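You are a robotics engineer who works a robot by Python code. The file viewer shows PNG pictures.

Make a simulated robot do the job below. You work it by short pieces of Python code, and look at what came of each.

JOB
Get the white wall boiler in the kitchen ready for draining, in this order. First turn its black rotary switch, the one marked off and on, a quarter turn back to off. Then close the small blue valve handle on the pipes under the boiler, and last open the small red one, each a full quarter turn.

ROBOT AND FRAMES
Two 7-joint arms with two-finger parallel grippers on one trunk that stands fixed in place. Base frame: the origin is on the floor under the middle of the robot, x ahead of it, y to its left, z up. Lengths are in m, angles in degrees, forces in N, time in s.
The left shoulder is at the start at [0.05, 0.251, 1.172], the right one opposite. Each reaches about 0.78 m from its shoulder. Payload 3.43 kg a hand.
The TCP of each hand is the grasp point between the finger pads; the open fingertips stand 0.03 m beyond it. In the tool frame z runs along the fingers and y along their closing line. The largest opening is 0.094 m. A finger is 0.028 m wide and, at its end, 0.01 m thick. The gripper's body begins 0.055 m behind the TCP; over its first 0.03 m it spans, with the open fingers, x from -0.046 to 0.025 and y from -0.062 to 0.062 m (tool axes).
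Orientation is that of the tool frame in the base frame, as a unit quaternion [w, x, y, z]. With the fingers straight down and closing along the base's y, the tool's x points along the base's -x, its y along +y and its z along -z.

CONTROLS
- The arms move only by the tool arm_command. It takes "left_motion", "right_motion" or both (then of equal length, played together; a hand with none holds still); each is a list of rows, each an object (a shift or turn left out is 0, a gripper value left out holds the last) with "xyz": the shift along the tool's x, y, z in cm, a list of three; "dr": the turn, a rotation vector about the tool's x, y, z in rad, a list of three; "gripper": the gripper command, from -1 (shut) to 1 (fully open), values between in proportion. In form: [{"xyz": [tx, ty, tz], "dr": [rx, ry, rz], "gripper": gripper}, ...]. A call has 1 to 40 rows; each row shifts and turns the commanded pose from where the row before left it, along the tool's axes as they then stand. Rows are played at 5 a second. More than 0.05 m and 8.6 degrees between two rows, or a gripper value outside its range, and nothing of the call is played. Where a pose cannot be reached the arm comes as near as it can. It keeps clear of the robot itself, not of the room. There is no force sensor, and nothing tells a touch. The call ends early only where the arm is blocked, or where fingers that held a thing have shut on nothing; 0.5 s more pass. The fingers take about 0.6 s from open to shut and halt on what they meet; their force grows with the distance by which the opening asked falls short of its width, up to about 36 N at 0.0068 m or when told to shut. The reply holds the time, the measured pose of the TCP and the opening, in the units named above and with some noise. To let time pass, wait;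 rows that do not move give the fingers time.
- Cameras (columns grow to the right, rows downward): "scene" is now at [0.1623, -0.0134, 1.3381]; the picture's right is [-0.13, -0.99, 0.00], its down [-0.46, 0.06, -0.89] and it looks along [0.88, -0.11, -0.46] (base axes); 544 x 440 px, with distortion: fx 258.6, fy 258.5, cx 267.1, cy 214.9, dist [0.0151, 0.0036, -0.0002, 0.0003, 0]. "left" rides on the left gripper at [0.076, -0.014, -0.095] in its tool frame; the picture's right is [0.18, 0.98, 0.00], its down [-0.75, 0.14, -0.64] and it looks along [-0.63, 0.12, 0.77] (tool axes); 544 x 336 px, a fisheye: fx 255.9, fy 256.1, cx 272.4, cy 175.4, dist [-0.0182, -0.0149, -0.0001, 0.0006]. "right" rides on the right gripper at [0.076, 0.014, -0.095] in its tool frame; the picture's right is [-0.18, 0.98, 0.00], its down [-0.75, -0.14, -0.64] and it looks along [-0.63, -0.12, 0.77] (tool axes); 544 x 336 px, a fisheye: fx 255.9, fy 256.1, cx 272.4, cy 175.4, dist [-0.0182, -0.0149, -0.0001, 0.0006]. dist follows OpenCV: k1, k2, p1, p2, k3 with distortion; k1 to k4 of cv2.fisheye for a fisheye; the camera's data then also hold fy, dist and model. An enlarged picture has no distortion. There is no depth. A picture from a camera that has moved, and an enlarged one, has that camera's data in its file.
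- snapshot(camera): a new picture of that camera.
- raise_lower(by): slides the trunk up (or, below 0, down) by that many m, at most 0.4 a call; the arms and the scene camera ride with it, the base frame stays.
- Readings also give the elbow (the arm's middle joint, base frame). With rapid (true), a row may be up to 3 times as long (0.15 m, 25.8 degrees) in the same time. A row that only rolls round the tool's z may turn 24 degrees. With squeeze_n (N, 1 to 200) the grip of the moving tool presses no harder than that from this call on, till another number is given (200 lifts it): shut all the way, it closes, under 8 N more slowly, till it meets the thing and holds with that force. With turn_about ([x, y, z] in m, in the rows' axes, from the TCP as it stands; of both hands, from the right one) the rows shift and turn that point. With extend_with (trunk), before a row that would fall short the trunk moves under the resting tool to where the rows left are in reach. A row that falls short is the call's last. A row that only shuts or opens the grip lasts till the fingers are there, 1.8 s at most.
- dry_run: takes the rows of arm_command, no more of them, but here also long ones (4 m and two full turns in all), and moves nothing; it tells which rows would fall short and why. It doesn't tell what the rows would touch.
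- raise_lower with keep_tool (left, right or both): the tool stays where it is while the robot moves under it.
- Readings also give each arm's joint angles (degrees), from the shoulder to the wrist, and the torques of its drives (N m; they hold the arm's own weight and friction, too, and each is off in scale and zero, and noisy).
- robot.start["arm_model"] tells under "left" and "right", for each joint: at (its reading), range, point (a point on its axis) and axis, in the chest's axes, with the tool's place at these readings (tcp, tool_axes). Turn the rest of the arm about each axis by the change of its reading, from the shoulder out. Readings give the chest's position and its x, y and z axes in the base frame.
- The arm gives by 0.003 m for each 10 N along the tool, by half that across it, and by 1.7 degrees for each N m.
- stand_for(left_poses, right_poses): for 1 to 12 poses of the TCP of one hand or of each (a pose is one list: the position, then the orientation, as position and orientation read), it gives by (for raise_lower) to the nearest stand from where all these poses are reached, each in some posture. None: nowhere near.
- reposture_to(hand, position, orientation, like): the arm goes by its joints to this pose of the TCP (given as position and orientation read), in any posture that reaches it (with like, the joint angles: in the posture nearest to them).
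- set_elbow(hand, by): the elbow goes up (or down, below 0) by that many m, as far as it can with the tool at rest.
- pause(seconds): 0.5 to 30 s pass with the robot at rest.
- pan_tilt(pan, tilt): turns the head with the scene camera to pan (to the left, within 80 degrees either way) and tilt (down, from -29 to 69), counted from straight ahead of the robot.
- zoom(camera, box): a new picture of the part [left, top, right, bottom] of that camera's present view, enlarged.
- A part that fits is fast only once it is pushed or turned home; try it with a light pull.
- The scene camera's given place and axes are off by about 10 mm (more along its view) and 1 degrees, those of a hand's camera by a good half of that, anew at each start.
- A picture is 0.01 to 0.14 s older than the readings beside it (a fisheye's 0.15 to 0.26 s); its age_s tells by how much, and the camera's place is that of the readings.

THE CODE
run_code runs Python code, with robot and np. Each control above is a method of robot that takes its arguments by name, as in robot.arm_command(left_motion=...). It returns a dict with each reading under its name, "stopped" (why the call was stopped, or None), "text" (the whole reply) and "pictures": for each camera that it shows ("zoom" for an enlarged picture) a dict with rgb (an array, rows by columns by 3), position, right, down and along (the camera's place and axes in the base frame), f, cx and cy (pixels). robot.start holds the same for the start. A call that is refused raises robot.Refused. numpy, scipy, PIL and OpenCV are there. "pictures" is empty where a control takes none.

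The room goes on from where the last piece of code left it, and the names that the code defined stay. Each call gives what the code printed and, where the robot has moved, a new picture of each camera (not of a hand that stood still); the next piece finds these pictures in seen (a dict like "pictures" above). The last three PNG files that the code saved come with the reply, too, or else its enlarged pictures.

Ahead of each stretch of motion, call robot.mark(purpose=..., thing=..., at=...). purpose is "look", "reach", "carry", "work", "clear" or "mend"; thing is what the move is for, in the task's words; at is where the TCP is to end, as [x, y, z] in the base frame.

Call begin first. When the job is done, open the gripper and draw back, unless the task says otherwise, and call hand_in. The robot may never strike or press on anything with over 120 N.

Request:
begin()

```text
The code runs in /workdir/runs/start0.
clock: 0.0
left_position: [0.2674, 0.0846, 1.41]
left_orientation: [0.0, -0.001, 1.0, -0.001]
left_gripper_width: 0.0939
left_joint angles: [168.6, 10.7, -117.1, 67.9, -16.6, 115.2, -124.8]
left_joint torques: [5.33, 2.48, 1.26, -4.53, 0.01, 0.0, -0.02]
left_elbow: [0.1159, 0.2892, 1.4604]
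right_position: [0.3216, -0.1144, 1.3695]
right_orientation: [-0.001, 0.0, 1.0, 0.0]
right_gripper_width: 0.0941
right_joint angles: [151.7, 19.4, -100.9, 73.5, -35.1, 115.2, -118.8]
right_joint torques: [6.19, 0.02, 2.93, -2.52, 0.1, 0.06, -0.05]
right_elbow: [0.1883, -0.3335, 1.4248]
trunk travel left (down, up): [-0.387, 0.045]
chest position: [-0.0001, 0.0003, 1.1701]
chest axes: [[1.0, 0.0, 0.0], [0.0, 1.0, 0.0], [0.0, 0.0, 1.0]]
head pan, tilt: [-7.4, 27.6]
at 0 s; pictures: scene, right, left
```

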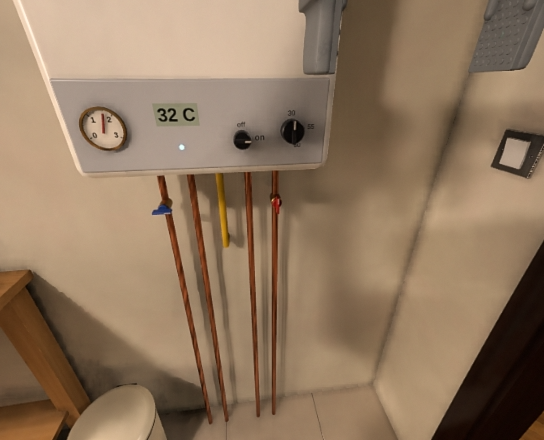

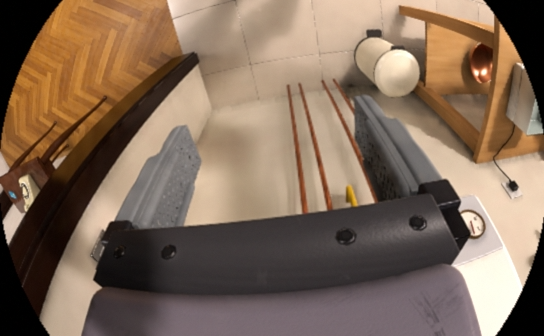

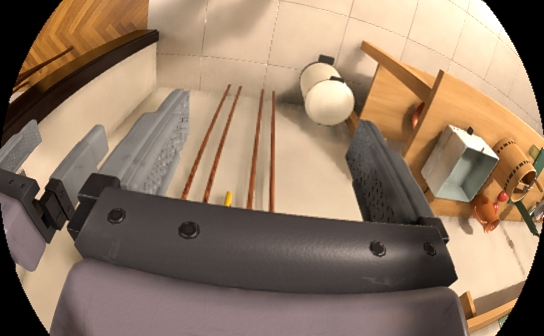

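```python
import json
print(robot.start.keys())
for k,v in robot.start['pictures'].items():
    print(k,{a:b for a,b in v.items() if a!='rgb'})
print(robot.start['arm_model'])
from PIL import Image
z1=robot.zoom(camera='scene',box=[220,100,330,170])['pictures']['zoom']
z2=robot.zoom(camera='scene',box=[130,165,210,235])['pictures']['zoom']
z3=robot.zoom(camera='scene',box=[235,165,315,235])['pictures']['zoom']
print({a:b for a,b in z1.items() if a!='rgb'},z1['rgb'].shape)
```

```text
dict_keys(['stopped', 'text', 'clock', 'left_position', 'left_orientation', 'left_gripper_width', 'left_joint angles', 'left_joint torques', 'left_elbow', 'right_position', 'right_orientation', 'right_gripper_width', 'right_joint angles', 'right_joint torques', 'right_elbow', 'trunk travel left (down, up)', 'chest position', 'chest axes', 'head pan, tilt', 'pictures', 'arm_model'])
scene {'position': array([ 0.1623, -0.0134,  1.3381]), 'right': array([-0.128 , -0.9918,  0.    ]), 'down': array([-0.4591,  0.0593, -0.8864]), 'along': array([ 0.8791, -0.1135, -0.4629]), 'f': 258.6, 'cx': 267.1, 'cy': 214.9, 'fy': 258.5, 'dist': array([ 0.0151,  0.0036, -0.0002,  0.0003,  0.    ]), 'model': 'radial', 'age_s': 0.03}
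right {'position': array([ 0.245 , -0.1013,  1.4658]), 'right': array([ 1.841e-01,  9.829e-01, -5.000e-04]), 'down': array([ 0.7539, -0.1409,  0.6418]), 'along': array([ 0.6308, -0.1185, -0.7669]), 'f': 255.9, 'cx': 272.4, 'cy': 175.4, 'fy': 256.1, 'dist': array([-0.0182, -0.0149, -0.0001,  0.0006]), 'model': 'fisheye', 'age_s': 0.194}
left {'position': array([0.1904, 0.0697, 1.5063]), 'right': array([-0.1875,  0.9822, -0.0041]), 'down': array([0.752 , 0.1463, 0.6428]), 'along': array([ 0.632 ,  0.1175, -0.7661]), 'f': 255.9, 'cx': 272.4, 'cy': 175.4, 'fy': 256.1, 'dist': array([-0.0182, -0.0149, -0.0001,  0.0006]), 'model': 'fisheye', 'age_s': 0.16}
{'left': {'at': [168.63, 10.68, -117.12, 67.91, -16.58, 115.16, -124.75], 'range': [[-66.0, 170.0], [-23.0, 147.0], [-147.0, 147.0], [2.0, 144.0], [-164.0, 164.0], [-115.0, 115.0], [-172.0, 172.0]], 'point': [[0.05, 0.1867, 0.0], [0.05, 0.2511, 0.0], [0.0673, 0.2677, 0.086], [0.1172, 0.2888, 0.2881], [0.1649, 0.2305, 0.345], [0.2661, 0.0855, 0.429], [0.2662, 0.0853, 0.374]], 'axis': [[0.0, -1.0, 0.0], [-0.9804, 0.0, 0.1971], [-0.1937, -0.1853, -0.9634], [0.8559, 0.448, -0.2582], [-0.5171, 0.7408, -0.4289], [0.8201, 0.5722, -0.0004], [-0.002, 0.0036, 1.0]], 'slides': [False, False, False, False, False, False, False], 'tcp': [0.2665, 0.0848, 0.239], 'tool_axes': [[-1.0, -0.0027, -0.002], [-0.0027, 1.0, -0.0036], [0.002, -0.0036, -1.0]]}, 'right': {'at': [151.73, 19.44, -100.95, 73.51, -35.12, 115.16, -118.76], 'range': [[-66.0, 170.0], [-23.0, 147.0], [-147.0, 147.0], [2.0, 144.0], [-164.0, 164.0], [-115.0, 115.0], [-172.0, 172.0]], 'point': [[0.05, -0.1867, 0.0], [0.05, -0.2511, 0.0], [0.0899, -0.2809, 0.0741], [0.1894, -0.3317, 0.2511], [0.2362, -0.2702, 0.3051], [0.3215, -0.1148, 0.3884], [0.3215, -0.1148, 0.3334]], 'axis':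 [[0.0, -1.0, 0.0], [0.8807, 0.0, -0.4736], [0.4466, -0.3328, 0.8305], [-0.8348, 0.1791, 0.5207], [0.4355, 0.7933, 0.4254], [-0.8766, 0.4812, 0.0], [0.0001, 0.0002, -1.0]], 'slides': [False, False, False, False, False, False, False], 'tcp': [0.3215, -0.1148, 0.1984], 'tool_axes': [[-1.0, 0.0, -0.0001], [0.0, 1.0, 0.0002], [0.0001, 0.0002, -1.0]]}}
{'position': array([ 0.1623, -0.0134,  1.3381]), 'right': array([-0.128 , -0.9918,  0.    ]), 'down': array([-0.4591,  0.0593, -0.8864]), 'along': array([ 0.8791, -0.1135, -0.4629]), 'f': 1280.9, 'cx': 232.8, 'cy': 615.3, 'age_s': 0.03} (442, 544, 3)
at 0 s; pictures: 002_zoom.png, 003_zoom.png, 004_zoom.png
```

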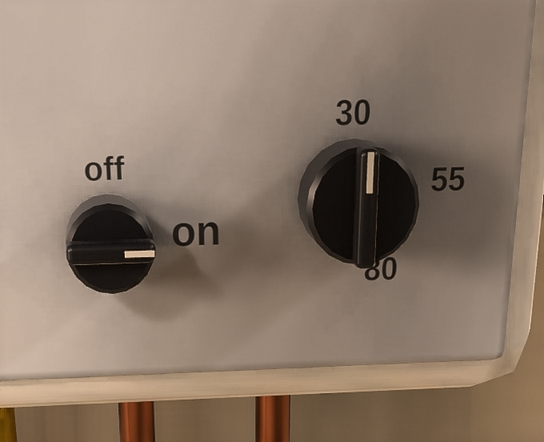

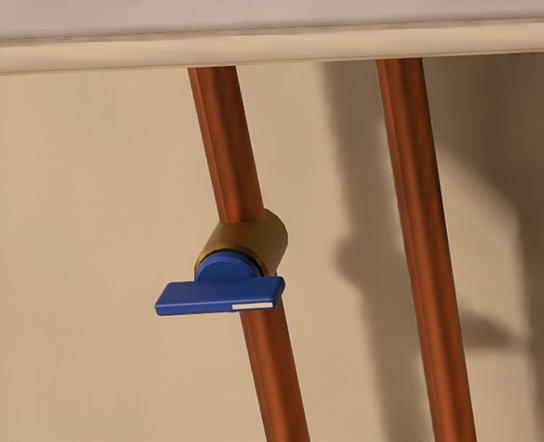

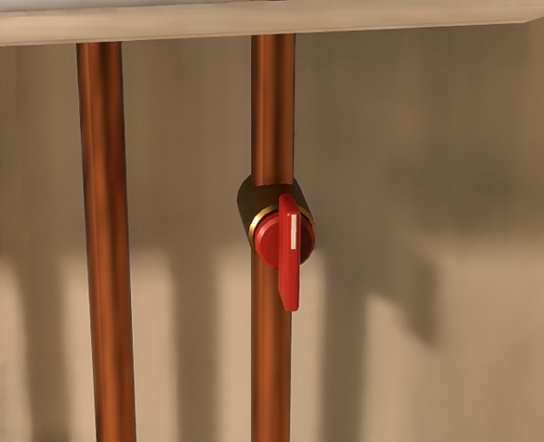

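```python
import cv2
from scipy.spatial.transform import Rotation as Rot
def ray(p,u,v):
    K=np.array([[p['f'],0,p['cx']],[0,p.get('fy',p['f']),p['cy']],[0,0,1]])
    pt=np.array([[[u,v]]],float)
    m=p.get('model')
    if m=='fisheye': n=cv2.fisheye.undistortPoints(pt,K,np.array(p['dist'],float))[0,0]
    elif m=='radial': n=cv2.undistortPoints(pt,K,np.array(p['dist'],float))[0,0]
    else: n=np.array([(u-p['cx'])/p['f'],(v-p['cy'])/p['f']])
    d=n[0]*np.array(p['right'])+n[1]*np.array(p['down'])+np.array(p['along'])
    return np.array(p['position'],float),d/np.linalg.norm(d)
def proj(p,X):
    X=np.atleast_2d(X)-np.array(p['position'])
    c=np.stack([X@np.array(p['right']),X@np.array(p['down']),X@np.array(p['along'])],1)
    K=np.array([[p['f'],0,p['cx']],[0,p.get('fy',p['f']),p['cy']],[0,0,1]])
    m=p.get('model')
    if m=='fisheye': return cv2.fisheye.projectPoints(c.reshape(-1,1,3),np.zeros(3),np.zeros(3),K,np.array(p['dist'],float))[0].reshape(-1,2)
    d=np.array(p['dist'],float) if m=='radial' else np.zeros(5)
    return cv2.projectPoints(c.reshape(-1,1,3),np.zeros(3),np.zeros(3),K,d)[0].reshape(-1,2)
def tri(rays):
    A=np.zeros((3,3));b=np.zeros(3)
    for o,d in rays:
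        M=np.eye(3)-np.outer(d,d);A+=M;b+=M@o
    X=np.linalg.solve(A,b)
    return X,[float(np.linalg.norm(np.cross(X-o,d))) for o,d in rays]
def hit(r,n,c):
    o,d=r;n=np.array(n,float);return o+d*(c-o@n)/(d@n)
np.set_printoptions(precision=4,suppress=True)
S0=robot.start['pictures']['scene'];L0=robot.start['pictures']['left'];R0=robot.start['pictures']['right']
for uv in [(210,422),(226,420),(258,416),(274,414),(372,384),(312,394),(170,412)]:
    print(uv,hit(ray(S0,*uv),[0,0,1],0))
for n,p in (('S',S0),('L',L0),('R',R0)):
    im=Image.fromarray(p['rgb']);im.resize((im.width*2,im.height*2),Image.LANCZOS).save(f'{n}0.png')
```

```text
(210, 422) [0.7863 0.1591 0.    ]
(226, 420) [0.7845 0.0896 0.    ]
(258, 416) [ 0.7811 -0.052   0.    ]
(274, 414) [ 0.7796 -0.1242  0.    ]
(372, 384) [ 0.8465 -0.624   0.    ]
(312, 394) [ 0.8383 -0.3172  0.    ]
(170, 412) [0.8493 0.3409 0.    ]
at 0 s; pictures: S0.png, L0.png, R0.png
```

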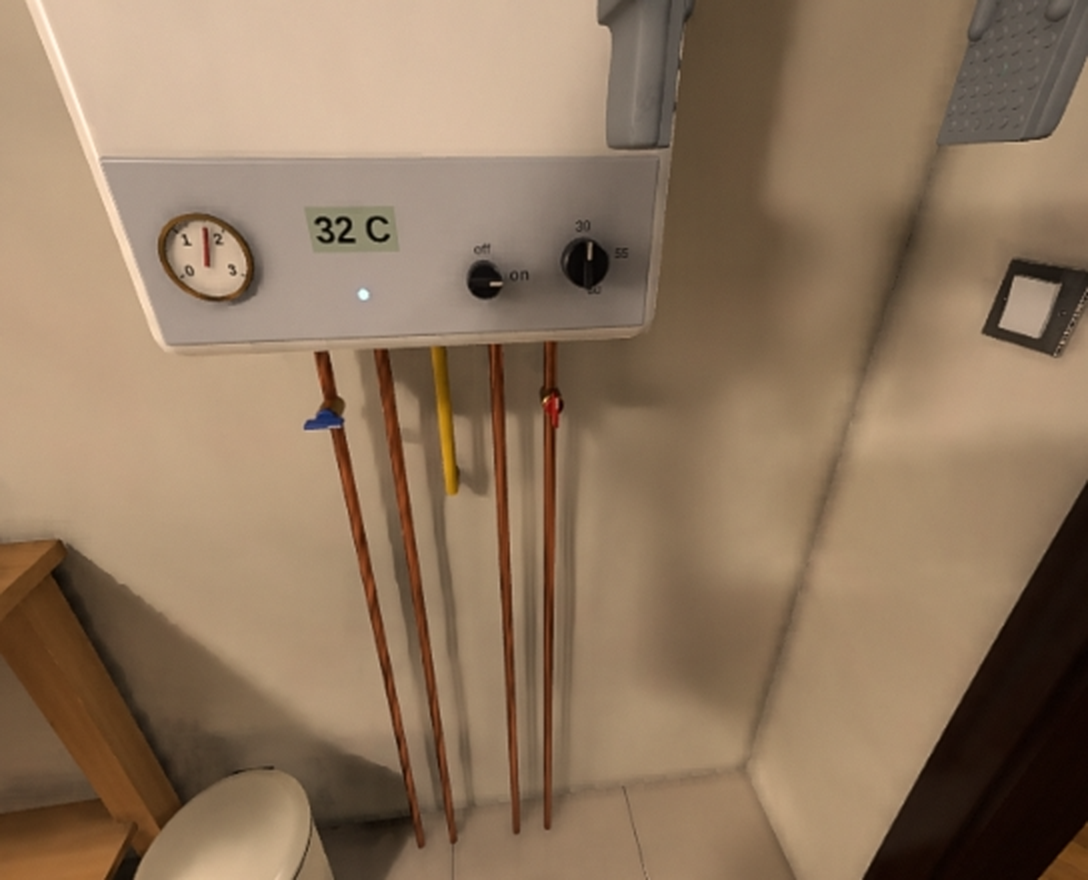

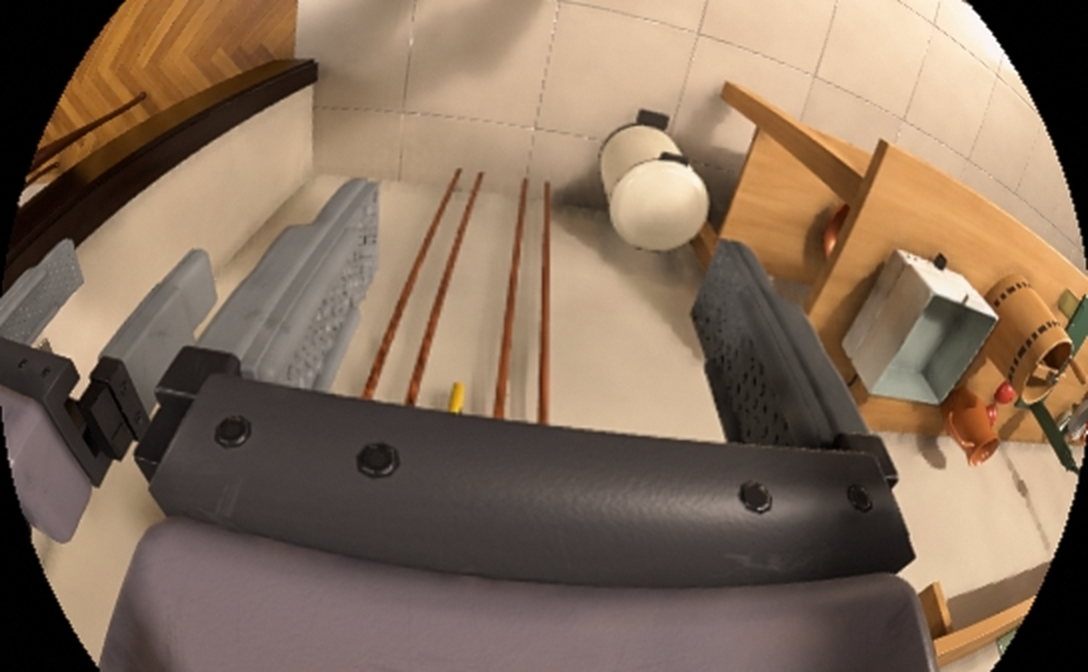

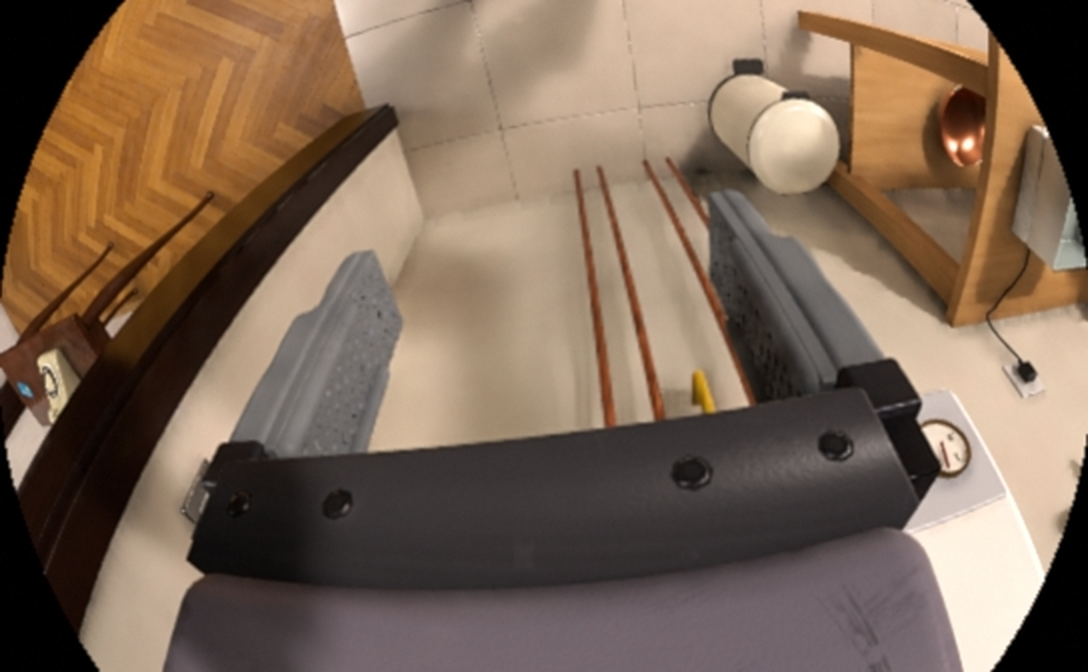

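```python
zr=robot.zoom(camera='right',box=[440,185,520,275])['pictures']['zoom']
zs=robot.zoom(camera='scene',box=[35,65,145,185])['pictures']['zoom']
print(zr['rgb'].shape,zs['rgb'].shape)
print(tri([ray(S0,101/2,158/2),ray(R0,1005/2,497/2)]))
print(tri([ray(S0,164/2,346/2),ray(R0,947/2,392/2)]))
for uv in [(577,171),(600,168),(646,162),(669,159)]: print(hit(ray(R0,uv[0]/2,uv[1]/2),[0,0,1],0))
for uv in [(459,170),(481,173),(526,180),(547,183)]: print(hit(ray(L0,uv[0]/2,uv[1]/2),[0,0,1],0))
```

```text
(544, 544, 3) (442, 544, 3)
(array([0.5668, 0.2109, 1.3378]), [0.0019225566425956021, 0.0019225566425958296])
(array([0.5678, 0.2135, 1.2144]), [0.0014353881647421818, 0.001435388164742246])
[ 0.7795 -0.1041  0.    ]
[ 0.7809 -0.0344  0.    ]
[0.7815 0.1062 0.    ]
[0.7805 0.1778 0.    ]
[ 0.7664 -0.0971  0.    ]
[ 0.766  -0.0276  0.    ]
[0.7659 0.114  0.    ]
[0.7638 0.1799 0.    ]
at 0 s; pictures: 005_zoom.png, 006_zoom.png
```

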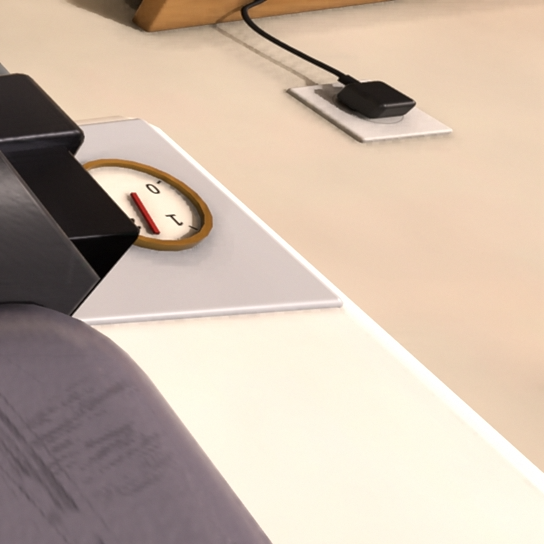

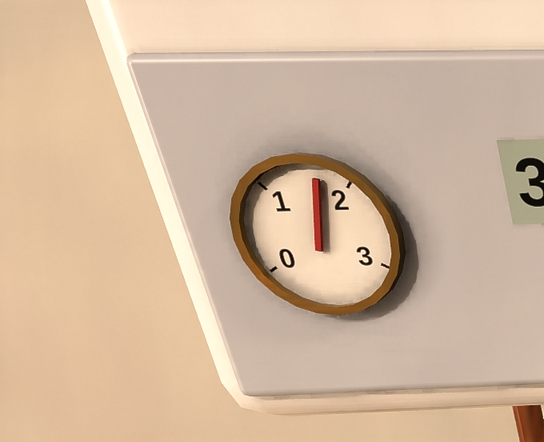

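```python
print(tri([ray(zs,128,56),ray(zr,342,303)]))
print(tri([ray(zs,243,394),ray(zr,140,119)]))
print(tri([ray(zs,316,179),ray(zr,156,233)]))
print(tri([ray(zs,318.5,250),ray(zr,134,193)]))
print('switch bar ends',hit(ray(z1,67,255),[1,0,0],0.54),hit(ray(z1,156,254),[1,0,0],0.54))
print('switch disc',hit(ray(z1,112,248),[1,0,0],0.552),hit(ray(z1,112,293),[1,0,0],0.552),hit(ray(z1,112,203),[1,0,0],0.552))
print('off',hit(ray(z1,105,168),[1,0,0],0.567),'on',hit(ray(z1,196,232),[1,0,0],0.567))
print('temp',hit(ray(z1,368,150),[1,0,0],0.54),hit(ray(z1,366,268),[1,0,0],0.54))
print('blue',hit(ray(z2,156,311),[1,0,0],0.73),hit(ray(z2,278,304),[1,0,0],0.73), hit(ray(z2,242,235),[1,0,0],0.78))
print('red',hit(ray(z3,293,210),[1,0,0],0.73),hit(ray(z3,292,310),[1,0,0],0.73), hit(ray(z3,273,210),[1,0,0],0.78))
for uv in [(101,158),(660,155),(643,326),(164,346)]: print(hit(ray(S0,uv[0]/2,uv[1]/2),[1,0,0],0.567))
```

```text
(array([0.5618, 0.2091, 1.3375]), [0.00184839405181623, 0.001848394051815933])
(array([0.5597, 0.2078, 1.2181]), [0.0016612051761729263, 0.001661205176172927])
(array([0.5553, 0.1567, 1.2978]), [0.0014575181595355578, 0.0014575181595356409])
(array([0.5537, 0.1622, 1.2736]), [0.0018062965342587336, 0.0018062965342585738])
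switch bar ends [ 0.54   -0.0141  1.2594] [ 0.54   -0.0397  1.259 ]
switch disc [ 0.552  -0.0275  1.2586] [ 0.552  -0.0269  1.2452] [ 0.552  -0.028   1.2715]
off [ 0.567  -0.027   1.2791] on [ 0.567  -0.0542  1.2597]
temp [ 0.54   -0.1011  1.2865] [ 0.54   -0.1022  1.2532]
blue [0.73   0.1853 1.0589] [0.73   0.1415 1.059 ] [0.78   0.1638 1.0658]
red [ 0.73   -0.1141  1.0828] [ 0.73   -0.1146  1.0395] [ 0.78   -0.1145  1.0608]
[0.567  0.2095 1.3365]
[ 0.567  -0.1561  1.3401]
[ 0.567  -0.1564  1.2159]
[0.567  0.2119 1.2138]
at 0 s; pictures: none, as the robot has not moved
```

```python
def q2R(q): return Rot.from_quat([q[1],q[2],q[3],q[0]])
def R2q(R):
    q=R.as_quat();return [float(q[3]),float(q[0]),float(q[1]),float(q[2])]
def Rfwd(roll,yaw=0):
    # fingers along +x; roll 0: camera below; roll +90 (clockwise as the robot sees it): camera on the left
    B=Rot.from_matrix(np.array([[0,0,-1],[0,1,0],[1,0,0]],float).T)
    return Rot.from_euler('z',yaw,degrees=True)*B*Rot.from_euler('z',roll,degrees=True)
print(Rfwd(0).as_matrix(),Rfwd(90).as_matrix())
state=dict(robot.start)
def pose(h): return np.array(state[h+'_position'],float),q2R(state[h+'_orientation'])
def g_of(w): return float(np.clip(w/0.094*2-1,-1,1))
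def rows_from(p0,Ra,poses,grips=None):
    rows=[];p,R=np.array(p0),Ra
    for i,(pn,Rn) in enumerate(poses):
        r={'xyz':[float(x) for x in R.inv().apply(np.array(pn)-p)*100],'dr':[float(x) for x in (R.inv()*Rn).as_rotvec()]}
        if grips is not None and grips[i] is not None: r['gripper']=float(grips[i])
        rows.append(r);p,R=np.array(pn),Rn
    return rows
def ease(n,k=3):
    w=np.array([min(1,(i+1)/(k+0.),(n-i)/(k+0.)) for i in range(n)]);return np.cumsum(w)/w.sum()
def bez(P,s):
    P=[np.array(x,float) for x in P]
    while len(P)>1: P=[a*(1-s)+b*s for a,b in zip(P[:-1],P[1:])]
    return P[0]
def path(P,Ra,Rb,n,k=3):
    rv=(Ra.inv()*Rb).as_rotvec()
    return [(bez(P,s),Ra*Rot.from_rotvec(rv*s)) for s in ease(n,k)]
AM=robot.start['arm_model']
def fk(h,q,chest=None):
    m=AM[h];R=Rot.identity();t=np.zeros(3);pts=[]
    for i in range(7):
        p=np.array(m['point'][i]);a=np.array(m['axis'][i]);a=a/np.linalg.norm(a)
        pts.append(R.apply(p)+t)
        Ri=Rot.from_rotvec(a*np.radians(q[i]-m['at'][i]))
        t=R.apply(p-Ri.apply(p))+t;R=R*Ri
    c=np.array(state['chest position']) if chest is None else np.array(chest)
    return R.apply(m['tcp'])+t+c,R*Rot.from_matrix(np.array(m['tool_axes']).T),np.array(pts)+c
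from scipy.optimize import least_squares
def ik(h,p,R,q0,w=1e-4,chest=None):
    rg=np.array(AM[h]['range'])
    q0=np.clip(q0,rg[:,0]+.01,rg[:,1]-.01)
    def f(q):
        a,b,_=fk(h,q,chest);return np.r_[(a-p)*3,(R.inv()*b).as_rotvec(),w*(q-q0)]
    s=least_squares(f,q0,bounds=(rg[:,0],rg[:,1]));return s.x,np.linalg.norm(s.fun[:6])
print('side wall',hit(ray(L0,314/2,175/2),[0,0,1],0),hit(ray(L0,316/2,65/2),[0,0,1],0),hit(ray(R0,424/2,218/2),[0,0,1],0),hit(ray(R0,390/2,106/2),[0,0,1],0),'light switch',hit(ray(S0,515,153),[0,1,0],-0.6))
p0,Ra=pose('right')
for roll in (90,-90):
    P=path([p0,[0.40,-0.04,1.26],[0.45,-0.022,1.26]],Ra,Rfwd(roll),18)
    r=robot.dry_run(right_motion=rows_from(p0,Ra,P));print(roll,r['text'])
    q=np.array(state['right_joint angles'])
    for pn,Rn in P[::2]+[P[-1]]:
        q,e=ik('right',pn,Rn,q);print(q.round(0),round(e,4),fk('right',q)[2][3])
```

```text
[[ 0.  0.  1.]
 [ 0.  1.  0.]
 [-1.  0.  0.]] [[ 0.  0.  1.]
 [ 1.  0.  0.]
 [-0.  1.  0.]]
side wall [ 0.8369 -0.5861  0.    ] [ 0.4597 -0.5881  0.    ] [ 0.8385 -0.6044  0.    ] [ 0.4548 -0.5999  0.    ] light switch [ 0.6413 -0.6     1.1974]
90 every row is in reach
[ 152.   20. -101.   75.  -36.  113. -117.] 0.0 [ 0.1885 -0.3349  1.4205]
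[ 152.   24. -102.   84.  -39.   99. -109.] 0.0 [ 0.1832 -0.3555  1.4155]
[ 154.   28. -104.   95.  -45.   82.  -97.] 0.0 [ 0.1751 -0.3754  1.4105]
[ 156.   31. -108.  105.  -55.   67.  -81.] 0.0 [ 0.165  -0.3861  1.4097]
[ 159.   30. -113.  114.  -70.   54.  -60.] 0.0001 [ 0.1539 -0.3834  1.4162]
[ 159.   27. -116.  121.  -92.   49.  -29.] 0.0001 [ 0.1551 -0.3682  1.4233]
[ 155.   22. -115.  125. -115.   57.   -1.] 0.0001 [ 0.176  -0.3437  1.424 ]
[ 151.   14. -116.  125. -128.   70.   21.] 0.0 [ 0.1983 -0.3055  1.423 ]
[ 148.    7. -118.  122. -133.   82.   34.] 0.0 [ 0.2144 -0.2682  1.4183]
[ 148.    5. -118.  121. -133.   84.   36.] 0.0 [ 0.2174 -0.2607  1.4168]
-90 right hand would fall short: row 7, 8, 9, 10, 11, 12, 13, 14, 15, 16, 17 (row 7: the arm would meet the other arm; short by 0.008 m and 5.0 degrees; another posture of the arm reaches the last pose; with extend_with the robot looks for a place from which the rows are in reach)
[ 152.   19. -101.   74.  -37.  115. -120.] 0.0 [ 0.1902 -0.3273  1.4219]
[ 151.   16. -101.   78.  -45.  111. -127.] 0.0 [ 0.1929 -0.3122  1.4246]
[ 151.   12. -102.   84.  -55.  106. -132.] 0.0 [ 0.1942 -0.2959  1.4273]
[ 152.   10. -103.   91.  -65.  101. -136.] 0.0 [ 0.1941 -0.2816  1.4294]
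[ 152.    7. -105.   97.  -76.   96. -139.] 0.0 [ 0.1933 -0.2694  1.431 ]
[ 153.    5. -107.  104.  -87.   91. -140.] 0.0 [ 0.1921 -0.2593  1.4322]
[ 153.    4. -111.  110. -100.   86. -141.] 0.0 [ 0.1912 -0.2514  1.4328]
[ 153.    3. -116.  116. -114.   82. -140.] 0.0 [ 0.1914 -0.2461  1.4326]
[ 153.    2. -121.  120. -127.   80. -139.] 0.0 [ 0.1929 -0.2444  1.4318]
[ 153.    2. -122.  121. -130.   79. -139.] 0.0 [ 0.1933 -0.2443  1.4316]
at 0 s; pictures: scene
```

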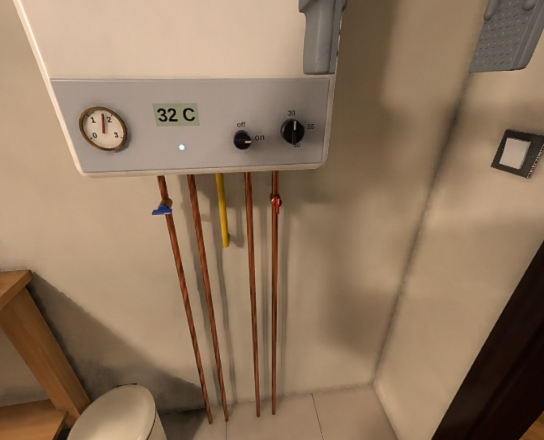

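```python
p0,Ra=pose('right')
seq=[([0.465,-0.022,1.26],Rfwd(90)),([0.515,-0.022,1.26],Rfwd(90)),([0.515,-0.022,1.26],Rfwd(0)),([0.47,-0.022,1.26],Rfwd(0)),([0.48,-0.08,1.10],Rfwd(0)),([0.65,-0.11,1.06],Rfwd(0)),([0.72,-0.11,1.06],Rfwd(0)),([0.72,-0.11,1.06],Rfwd(90))]
print(robot.dry_run(right_motion=rows_from(p0,Ra,seq))['text'])
q=np.array([148,5,-118,121,-133,84,36.])
for pn,Rn in seq:
    q,e=ik('right',np.array(pn),Rn,q);print(q.round(0),round(e,4),fk('right',q)[2][3])
p0,Ra=pose('left')
seq=[([0.45,0.17,1.10],Rfwd(90)),([0.65,0.17,1.06],Rfwd(90)),([0.72,0.17,1.06],Rfwd(90)),([0.72,0.17,1.06],Rfwd(0))]
print(robot.dry_run(left_motion=rows_from(p0,Ra,seq))['text'])
seq=[([0.45,0.17,1.10],Rfwd(-90)),([0.65,0.17,1.06],Rfwd(-90)),([0.72,0.17,1.06],Rfwd(-90)),([0.72,0.17,1.06],Rfwd(-180))]
print(robot.dry_run(left_motion=rows_from(p0,Ra,seq))['text'])
za=robot.zoom(camera='scene',box=[222,116,272,157])['pictures']['zoom']
```

```text
right hand would fall short: row 6, 7, 8 (row 6: joint 3, 5 at its end (1 is at the shoulder); short by 0.089 m and 0.0 degrees; another posture of the arm reaches the last pose; with extend_with the robot looks for a place from which the rows are in reach)
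[ 147.    5. -119.  119. -135.   82.   36.] 0.0 [ 0.2218 -0.2606  1.4137]
[ 143.    5. -123.  110. -139.   76.   33.] 0.0 [ 0.2399 -0.2598  1.3999]
[ 162.  -13. -141.  110. -129.   57.  -37.] 0.0001 [ 0.1557 -0.1735  1.4381]
[ 168.  -12. -136.  118. -125.   60.  -35.] 0.0 [ 0.1258 -0.1766  1.4489]
[ 137.  -12. -147.  126. -149.   88.  -18.] 0.0001 [ 0.2608 -0.1806  1.369 ]
[ 114.    2. -147.   88. -164.   67.  -37.] 0.0622 [ 0.3285 -0.2481  1.2767]
[ 106.   -1. -147.   65. -164.   52.  -42.] 0.0605 [ 0.3402 -0.2344  1.2367]
[ 106.   -1. -147.   65. -164.   52.   48.] 0.0606 [ 0.3402 -0.2345  1.2367]
left hand would fall short: row 1, 2, 3, 4 (row 1: joint 3, 4, 5 at its end (1 is at the shoulder); short by 0.011 m and 4.0 degrees; another posture of the arm reaches the last pose; with extend_with the robot looks for a place from which the rows are in reach)
left hand would fall short: row 1, 2, 3, 4 (row 1: joint 4 at its end (1 is at the shoulder); short by 0.124 m and 40.0 degrees; another posture of the arm reaches the last pose; with extend_with the robot looks for a place from which the rows are in reach)
at 0 s; pictures: scene, 013_zoom.png
```

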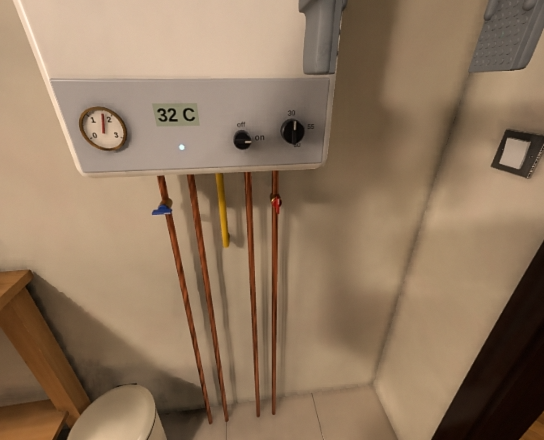

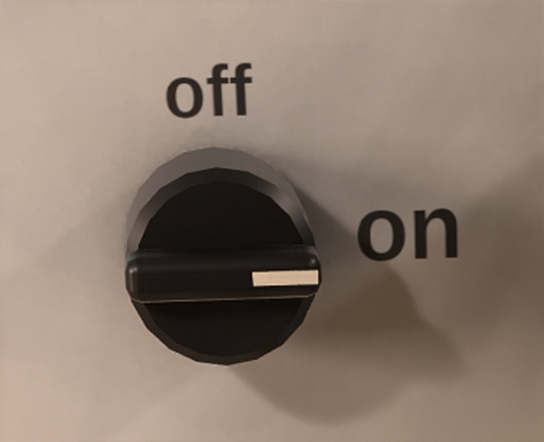

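```python
def ik_el(h,p,R,q0,ez):
    rg=np.array(AM[h]['range']);q0=np.clip(q0,rg[:,0]+.01,rg[:,1]-.01)
    def f(q):
        a,b,pts=fk(h,q);return np.r_[(a-p)*3,(R.inv()*b).as_rotvec(),0.3*(pts[3][2]-ez),1e-5*(q-q0)]
    s=least_squares(f,q0,bounds=(rg[:,0],rg[:,1]));return s.x,np.linalg.norm(s.fun[:6])
q=np.array([147,5,-119,119,-135,82,36.]);cands={}
for ez in (1.4,1.35,1.3,1.25,1.2,1.15,1.1,1.05,1.0):
    q,e=ik_el('right',np.array([0.46,-0.022,1.26]),Rfwd(90),q,ez);cands[ez]=q.copy()
    qa=np.array(state['right_joint angles']);mx=0;mz=9
    for s in np.linspace(0,1,21):
        a,b,pts=fk('right',qa+(q-qa)*s)
        tips=[a+b.apply([0,sg*0.057,0.03]) for sg in (1,-1)]
        mx=max(mx,*[t[0] for t in tips]);mz=min(mz,a[2])
    print(ez,q.round(0),round(e,4),fk('right',q)[2][3],'max tip x',round(mx,3),'min z',round(mz,3))
for s in np.linspace(0,1,11):
    a,b,pts=fk('right',qa+(cands[1.1]-qa)*s);print(a,b.apply([0,0,1]),pts[3],pts[5])
print('left')
q=np.array([100,30,-100,100,-100,50,0.]);candl={}
for ez in (1.25,1.2,1.15,1.1,1.05,1.0,0.95):
    q,e=ik_el('left',np.array([0.62,0.17,1.06]),Rfwd(-90),q,ez);candl[ez]=q.copy()
    print(ez,q.round(0),round(e,4),fk('left',q)[2][3])
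qa=np.array(state['left_joint angles'])
for s in np.linspace(0,1,11):
    a,b,pts=fk('left',qa+(candl[1.05]-qa)*s);print(a,b.apply([0,0,1]),pts[3],pts[5])
```

```text
1.4 [ 142.    8. -115.  119. -137.   87.   32.] 0.0 [ 0.2387 -0.2726  1.4   ] max tip x 0.519 min z 1.26
1.35 [ 129.   12. -104.  119. -145.   96.   20.] 0.0 [ 0.2835 -0.296   1.35  ] max tip x 0.527 min z 1.26
1.3 [ 117.   14.  -94.  119. -154.  102.   10.] 0.0 [ 0.313  -0.3047  1.3   ] max tip x 0.533 min z 1.256
1.25 [ 105.   14.  -84.  119. -163.  106.   -1.] 0.0 [ 0.3324 -0.3037  1.25  ] max tip x 0.537 min z 1.246
1.2 [ 104.   14.  -83.  119. -164.  107.   -3.] 0.0014 [ 0.3348 -0.3028  1.2415] max tip x 0.537 min z 1.244
1.15 [ 103.   14.  -82.  119. -164.  107.   -3.] 0.003 [ 0.335  -0.3028  1.2409] max tip x 0.537 min z 1.244
1.1 [ 103.   14.  -82.  119. -164.  107.   -3.] 0.0047 [ 0.3351 -0.3028  1.2402] max tip x 0.537 min z 1.244
1.05 [ 103.   14.  -82.  119. -164.  107.   -3.] 0.0063 [ 0.3353 -0.3029  1.2396] max tip x 0.537 min z 1.244
1.0 [ 103.   14.  -82.  119. -164.  107.   -3.] 0.008 [ 0.3354 -0.3029  1.239 ] max tip x 0.537 min z 1.244
[ 0.3212 -0.1143  1.3684] [-0.0007 -0.0003 -1.    ] [ 0.1894 -0.3312  1.4212] [ 0.3214 -0.1142  1.5584]
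[ 0.3553 -0.1209  1.3354] [ 0.1033 -0.1402 -0.9847] [ 0.21   -0.3283  1.4095] [ 0.3357 -0.0942  1.5224]
[ 0.3865 -0.1257  1.3076] [ 0.2205 -0.2596 -0.9402] [ 0.2296 -0.3254  1.3962] [ 0.3446 -0.0764  1.4862]
[ 0.4146 -0.1269  1.2851] [ 0.3492 -0.3478 -0.8701] [ 0.2481 -0.3225  1.3812] [ 0.3483 -0.0608  1.4505]
[ 0.4392 -0.1232  1.2679] [ 0.4847 -0.3973 -0.7793] [ 0.2653 -0.3197  1.3647] [ 0.3472 -0.0476  1.416 ]
[ 0.4593 -0.1138  1.2555] [ 0.6196 -0.4045 -0.6727] [ 0.281  -0.3168  1.3467] [ 0.3416 -0.037   1.3833]
[ 0.4739 -0.0993  1.2477] [ 0.745  -0.3708 -0.5545] [ 0.2953 -0.314   1.3275] [ 0.3324 -0.0289  1.3531]
[ 0.4818 -0.0807  1.2443] [ 0.8522 -0.302  -0.4274] [ 0.3079 -0.3112  1.3071] [ 0.3199 -0.0233  1.3255]
[ 0.4822 -0.06    1.2453] [ 0.9332 -0.2081 -0.2929] [ 0.3188 -0.3084  1.2856] [ 0.3049 -0.0204  1.3009]
[ 0.4748 -0.0396  1.2506] [ 0.9831 -0.1023 -0.1516] [ 0.3279 -0.3056  1.2633] [ 0.288  -0.0201  1.2795]
[ 0.4599 -0.0223  1.2602] [ 1.      0.0007 -0.0045] [ 0.3351 -0.3028  1.2402] [ 0.2699 -0.0224  1.2611]
left
1.25 [ 119.    9. -147.  100. -164.   71.   51.] 0.1408 [0.3164 0.2889 1.2985]
1.2 [ 119.    9. -147.  100. -164.   71.   51.] 0.1409 [0.3166 0.2887 1.2982]
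1.15 [ 119.    9. -147.   99. -164.   71.   51.] 0.1409 [0.3168 0.2885 1.2979]
1.1 [ 119.    9. -147.   99. -164.   71.   51.] 0.1409 [0.317  0.2883 1.2975]
1.05 [ 119.    9. -147.   99. -164.   71.   51.] 0.141 [0.3172 0.2881 1.2972]
1.0 [ 119.    9. -147.   99. -164.   71.   51.] 0.141 [0.3174 0.2879 1.2969]
0.95 [ 119.    9. -147.   99. -164.   71.   51.] 0.1411 [0.3176 0.2877 1.2965]
[0.2665 0.0853 1.4091] [ 0.0015 -0.0034 -1.    ] [0.1172 0.2892 1.4582] [0.2662 0.0859 1.5991]
[0.3348 0.1109 1.3731] [ 0.1098  0.145  -0.9833] [0.1429 0.2889 1.451 ] [0.3139 0.0833 1.5599]
[0.3953 0.1423 1.3393] [ 0.2071  0.3153 -0.9261] [0.1679 0.2886 1.4415] [0.3559 0.0824 1.5152]
[0.4483 0.1745 1.3094] [ 0.2986  0.4811 -0.8243] [0.1918 0.2884 1.4298] [0.3915 0.0831 1.466 ]
[0.4946 0.2025 1.2835] [ 0.3923  0.616  -0.6831] [0.2145 0.2883 1.416 ] [0.42   0.0855 1.4133]
[0.5352 0.222  1.2598] [ 0.4955  0.6977 -0.5173] [0.236  0.2881 1.4003] [0.441  0.0894 1.358 ]
[0.5704 0.2299 1.2352] [ 0.6108  0.7109 -0.3487] [0.2558 0.2881 1.3827] [0.4543 0.0948 1.3015]
[0.5991 0.225  1.2065] [ 0.7332  0.6494 -0.2017] [0.274  0.288  1.3634] [0.4598 0.1016 1.2448]
[0.6192 0.2079 1.1704] [ 0.8504  0.517  -0.098 ] [0.2904 0.288  1.3426] [0.4576 0.1097 1.189 ]
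[0.6273 0.181  1.1255] [ 0.9438  0.3263 -0.0522] [0.3048 0.288  1.3205] [0.448  0.1189 1.1354]
[0.6202 0.1478 1.0721] [ 0.9929  0.0972 -0.0678] [0.3172 0.2881 1.2972] [0.4315 0.1293 1.0849]
at 0 s; pictures: none, as the robot has not moved
```

```python
def track(h,P,q,show=4):
    for i,(pn,Rn) in enumerate(P):
        q,e=ik(h,np.array(pn),Rn,q)
        if i%show==0 or i==len(P)-1: print('  ',i,q.round(0),round(e,4),fk(h,q)[2][3])
    return q
for dz in (0.2,0.27):
    z=1.06+dz
    p0,Ra=pose('right')
    seq=[([0.465,-0.022,1.26],Rfwd(90)),([0.515,-0.022,1.26],Rfwd(90)),([0.515,-0.022,1.26],Rfwd(0)),([0.46,-0.022,1.26],Rfwd(0)),([0.46,-0.11,1.26],Rfwd(0)),([0.65,-0.11,z],Rfwd(0)),([0.72,-0.11,z],Rfwd(0)),([0.72,-0.11,z],Rfwd(90))]
    print(dz,'right',robot.dry_run(right_motion=rows_from(p0,Ra,seq))['text'])
    track('right',seq,np.array([148,5,-118,121,-133,84,36.]),1)
    p0,Ra=pose('left')
    for r0 in (90,-90):
        P=path([p0,[0.40,0.17,z],[0.5,0.17,z]],Ra,Rfwd(r0),18)+[([0.65,0.17,z],Rfwd(r0)),([0.72,0.17,z],Rfwd(r0)),([0.72,0.17,z],Rfwd(r0-90))]
        print(dz,'left',r0,robot.dry_run(left_motion=rows_from(p0,Ra,P))['text'])
        track('left',P,np.array(state['left_joint angles']),3)
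```

```text
0.2 right every row is in reach
   0 [ 147.    5. -119.  119. -135.   82.   36.] 0.0 [ 0.2218 -0.2606  1.4137]
   1 [ 143.    5. -123.  110. -139.   76.   33.] 0.0 [ 0.2399 -0.2598  1.3999]
   2 [ 162.  -13. -141.  110. -129.   57.  -37.] 0.0001 [ 0.1557 -0.1735  1.4381]
   3 [ 169.  -12. -135.  119. -124.   61.  -35.] 0.0 [ 0.1192 -0.1775  1.4508]
   4 [ 170.    2. -144.  132. -139.   61.  -32.] 0.0 [ 0.1176 -0.251   1.4606]
   5 [ 140.    5. -147.   90. -149.   47.  -47.] 0.0001 [ 0.2527 -0.2646  1.3884]
   6 [ 129.    2. -147.   68. -147.   37.  -54.] 0.0 [ 0.2912 -0.2478  1.3455]
   7 [ 115.   14. -116.   68. -157.   47.   10.] 0.0001 [ 0.3194 -0.3058  1.2855]
0.2 left 90 every row is in reach
   0 [ 168.   11. -117.   69.  -19.  114. -127.] 0.0 [0.1182 0.2898 1.4578]
   3 [ 168.   14. -118.   83.  -36.  104. -140.] 0.0 [0.1178 0.3076 1.455 ]
   6 [ 168.   18. -119.   99.  -55.   91. -147.] 0.0 [0.1176 0.3245 1.4512]
   9 [ 168.   20. -124.  114.  -77.   78. -148.] 0.0 [0.1204 0.3365 1.4471]
   12 [ 166.   21. -131.  125. -105.   69. -144.] 0.0 [0.1327 0.3451 1.4409]
   15 [ 160.   24. -140.  129. -141.   65. -140.] 0.0 [0.1604 0.361  1.4245]
   18 [ 139.   18. -144.   94. -158.   47. -142.] 0.0001 [0.2502 0.3308 1.3763]
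   20 [ 113.   24. -112.   73. -161.   44.  -84.] 0.0001 [0.3095 0.3559 1.2732]
0.2 left -90 every row is in reach
   0 [ 169.   12. -118.   70.  -17.  112. -124.] 0.0 [0.1157 0.2971 1.4574]
   3 [ 170.   26. -120.   90.  -28.   89. -113.] 0.0 [0.1072 0.3678 1.4386]
   6 [ 170.   39. -122.  108.  -45.   66.  -95.] 0.0 [0.1025 0.4248 1.4069]
   9 [ 170.   45. -129.  122.  -72.   47.  -65.] 0.0 [0.1005 0.4522 1.3847]
   12 [ 163.   46. -131.  131. -117.   46.  -19.] 0.0001 [0.1272 0.4558 1.373 ]
   15 [ 147.   41. -127.  131. -149.   65.   15.] 0.0 [0.1876 0.4365 1.3591]
   18 [ 129.   27. -127.   94. -159.   52.   21.] 0.0001 [0.2689 0.3745 1.3308]
   20 [ 104.   26.  -96.   73. -164.   46.   85.] 0.0001 [0.3178 0.3643 1.2367]
0.27 right every row is in reach
   0 [ 147.    5. -119.  119. -135.   82.   36.] 0.0 [ 0.2218 -0.2606  1.4137]
   1 [ 143.    5. -123.  110. -139.   76.   33.] 0.0 [ 0.2399 -0.2598  1.3999]
   2 [ 162.  -13. -141.  110. -129.   57.  -37.] 0.0001 [ 0.1557 -0.1735  1.4381]
   3 [ 169.  -12. -135.  119. -124.   61.  -35.] 0.0 [ 0.1192 -0.1775  1.4508]
   4 [ 170.    2. -144.  132. -139.   61.  -32.] 0.0 [ 0.1176 -0.251   1.4606]
   5 [ 147.    4. -147.   84. -138.   39.  -58.] 0.0001 [ 0.2272 -0.261   1.4098]
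   6 [ 134.    0. -147.   61. -132.   31.  -69.] 0.0001 [ 0.2752 -0.2411  1.3653]
   7 [ 122.   11. -118.   61. -143.   42.    1.] 0.0001 [ 0.3043 -0.2898  1.3209]
0.27 left 90 every row is in reach
   0 [ 169.   10. -118.   68.  -19.  115. -127.] 0.0 [0.1173 0.2875 1.4584]
   3 [ 169.   12. -118.   77.  -36.  108. -142.] 0.0 [0.1167 0.2977 1.457 ]
   6 [ 169.   16. -119.   90.  -54.   97. -153.] 0.0 [0.1135 0.3154 1.4544]
   9 [ 170.   20. -122.  104.  -73.   83. -158.] 0.0 [0.112  0.3357 1.4493]
   12 [ 169.   24. -127.  115.  -97.   70. -159.] 0.0 [0.1171 0.3562 1.4411]
   15 [ 164.   29. -134.  122. -129.   61. -156.] 0.0 [0.1361 0.3811 1.4244]
   18 [ 142.   20. -137.   88. -146.   42. -159.] 0.0001 [0.2352 0.3426 1.3852]
   20 [ 118.   22. -107.   66. -149.   42.  -98.] 0.0001 [0.3032 0.3455 1.2962]
0.27 left -90 every row is in reach
   0 [ 169.   12. -118.   69.  -17.  113. -124.] 0.0 [0.116  0.2955 1.4575]
   3 [ 170.   24. -119.   84.  -27.   93. -114.] 0.0 [0.1078 0.3579 1.4426]
   6 [ 170.   36. -120.   99.  -42.   73.  -98.] 0.0 [0.1032 0.4127 1.4152]
   9 [ 170.   43. -124.  112.  -64.   55.  -74.] 0.0 [0.1003 0.4436 1.3925]
   12 [ 169.   44. -129.  121.  -99.   45.  -34.] 0.0 [0.1068 0.4456 1.3892]
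   15 [ 157.   40. -127.  124. -134.   58.    6.] 0.0 [0.1534 0.4298 1.3855]
   18 [ 136.   25. -127.   88. -147.   46.   12.] 0.0001 [0.2488 0.3643 1.3615]
   20 [ 112.   23.  -97.   66. -152.   44.   76.] 0.0001 [0.3113 0.35   1.2744]
at 0 s; pictures: scene
```

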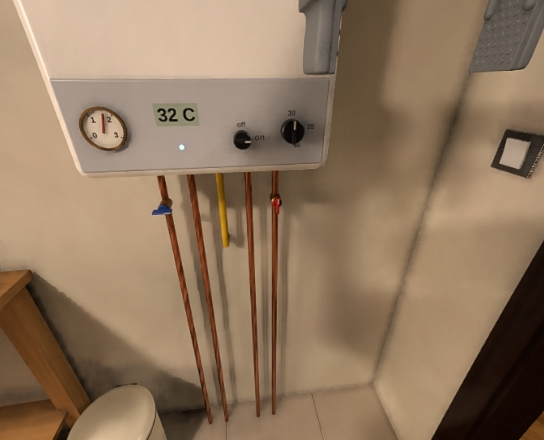

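```python
def upd(r):
    for k,v in r.items():
        if k not in('pictures',): state[k]=v
    return r
def go(h,P,grips=None,**kw):
    p0,Ra=pose(h)
    r=robot.arm_command(**{h+'_motion':rows_from(p0,Ra,P,grips)},**kw);upd(r);print(r['text']);return r
p0,Ra=pose('right')
tgt=[0.462,-0.022,1.259]
P=path([p0,[0.39,-0.045,1.265],tgt],Ra,Rfwd(90),18)
G=[g_of(0.094+(0.04-0.094)*min(1,(i+1)/12)) for i in range(18)]
print(robot.dry_run(right_motion=rows_from(p0,Ra,P,G))['text'])
robot.mark(purpose='reach',thing='black rotary switch',at=tgt)
r=go('right',P,G)
```

```text
every row is in reach
clock: 4.1
left_position: [0.2674, 0.0844, 1.41]
left_orientation: [0.0, -0.001, 1.0, -0.001]
left_gripper_width: 0.0939
left_joint angles: [168.6, 10.7, -117.1, 67.9, -16.6, 115.1, -124.7]
left_joint torques: [5.0, 2.31, 1.4, -4.49, 0.02, -0.01, 0.01]
left_elbow: [0.1159, 0.2892, 1.4604]
right_position: [0.4623, -0.022, 1.2611]
right_orientation: [0.501, 0.501, 0.497, 0.501]
right_gripper_width: 0.0393
right_joint angles: [142.2, 7.2, -115.5, 119.2, -137.2, 86.7, 32.6]
right_joint torques: [7.17, 1.73, 3.45, -2.44, -1.15, 0.51, -0.09]
right_elbow: [0.237, -0.2719, 1.3999]
right joints allow a turn about the tool's z of: [170.0, -110.0]
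trunk travel left (down, up): [-0.387, 0.045]
chest position: [-0.0001, 0.0002, 1.1702]
chest axes: [[1.0, 0.0, 0.0], [0.0, 1.0, 0.0002], [0.0, -0.0002, 1.0]]
head pan, tilt: [-7.4, 27.6]
at 4 s; pictures: scene, right
```

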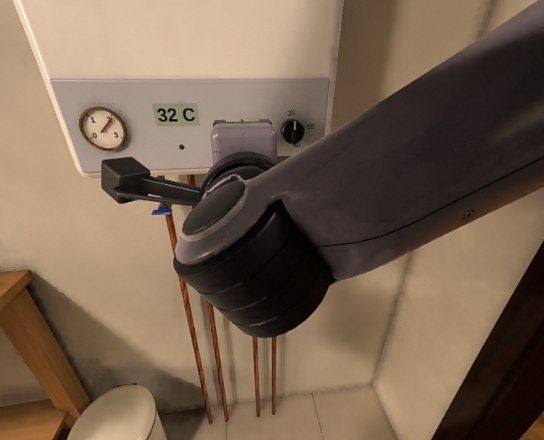

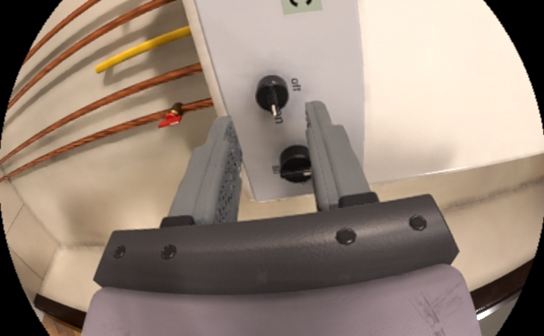

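```python
R1=seen['right'];S1=seen['scene']
zb=robot.zoom(camera='right',box=[240,62,310,132])['pictures']['zoom']
zc=robot.zoom(camera='right',box=[170,0,380,210])['pictures']['zoom']
zd=robot.zoom(camera='right',box=[142,88,202,148])['pictures']['zoom']
print({a:b for a,b in zb.items() if a!='rgb'})
```

```text
{'position': array([0.3665, 0.053 , 1.2745]), 'right': array([-0.0048, -0.1903,  0.9817]), 'down': array([-0.6439, -0.7506, -0.1488]), 'along': array([ 0.7652, -0.6328, -0.1189]), 'f': 1760.9, 'cx': 252.2, 'cy': 845.7, 'age_s': 0.177}
at 4 s; pictures: 025_zoom.png, 026_zoom.png, 027_zoom.png
```

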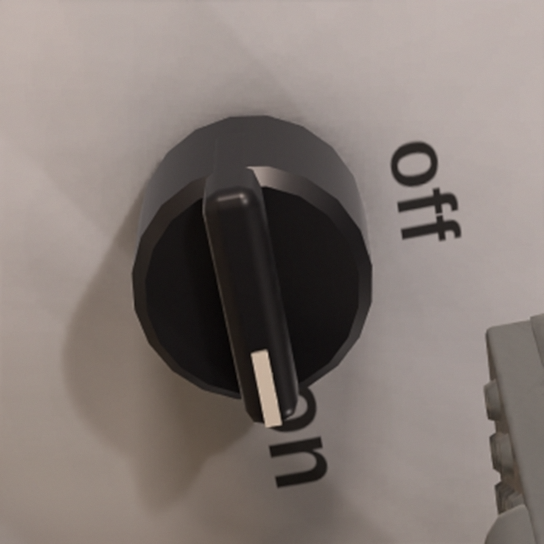

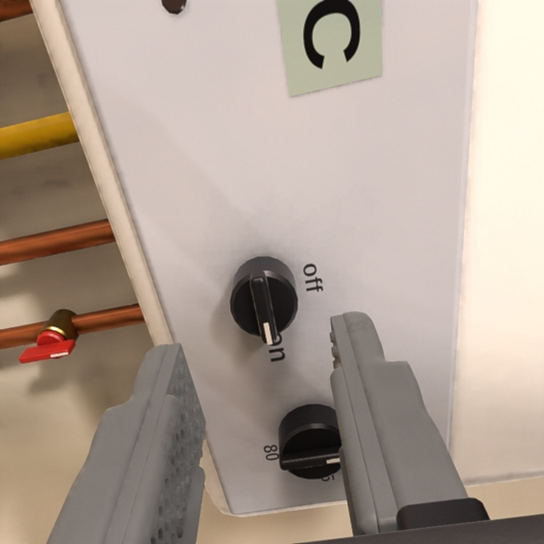

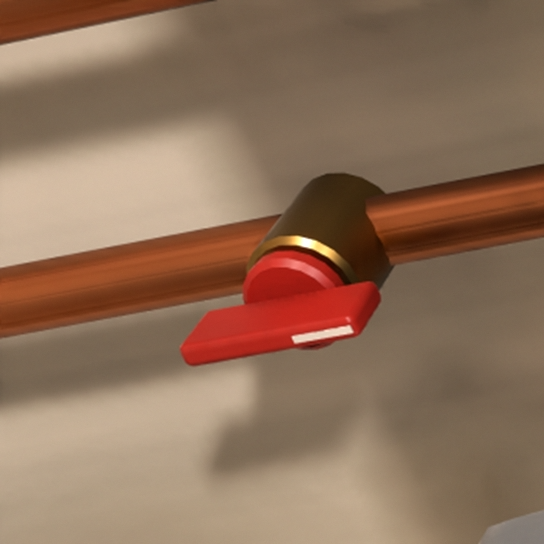

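```python
obs={
'mk_in':[(za,252,279),(zb,260,351)],
'mk_out':[(za,318,277),(zb,273,426)],
'off_o':[(za,181,98),(zb,414,160)],
'n_br':[(za,455,257),(zb,277,484)],
'f2':[(za,238,115),(zb,402,238)],
'red_top':[(z3,293.5,215),(zd,352,330)],
'red_in':[(z3,293.5,249),(zd,293,340)],
'disp_br':[(S0,199.2,125.2),(zc,290,97)],
'disp_tr':[(S0,196.7,103.2),(zc,382,76)],
'pan_br':[(z1,503,357),(zc,231,513)],
}
for k,v in obs.items(): print(k,*tri([ray(*o) for o in v]))
ze=robot.zoom(camera='right',box=[195,85,345,235])['pictures']['zoom']
zf=robot.zoom(camera='right',box=[195,108,265,178])['pictures']['zoom']
zg=robot.zoom(camera='right',box=[285,92,355,162])['pictures']['zoom']
```

```text
mk_in [ 0.5515 -0.0304  1.2585] [0.0018395717830267957, 0.0018395717830265613]
mk_out [ 0.5514 -0.0395  1.2584] [0.0016838842893026967, 0.0016838842893029512]
off_o [ 0.5764 -0.0221  1.2787] [0.002131038077850803, 0.002131038077850533]
n_br [ 0.5787 -0.0615  1.2552] [0.0017821700220307958, 0.0017821700220304474]
f2 [ 0.5747 -0.0301  1.2763] [0.0018087197863118493, 0.001808719786311734]
red_top [ 0.7721 -0.1221  1.0629] [0.0011640596200278464, 0.001164059620027514]
red_in [ 0.7746 -0.1228  1.0459] [0.0009408450002883112, 0.000940845000288545]
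disp_br [0.5724 0.0361 1.2798] [0.002105924040215922, 0.002105924040215921]
disp_tr [0.5685 0.0359 1.3096] [0.0022083869262868264, 0.0022083869262867623]
pan_br [ 0.5845 -0.1629  1.2121] [0.0009039392119652123, 0.0009039392119651991]
at 4 s; pictures: 028_zoom.png, 029_zoom.png, 030_zoom.png
```

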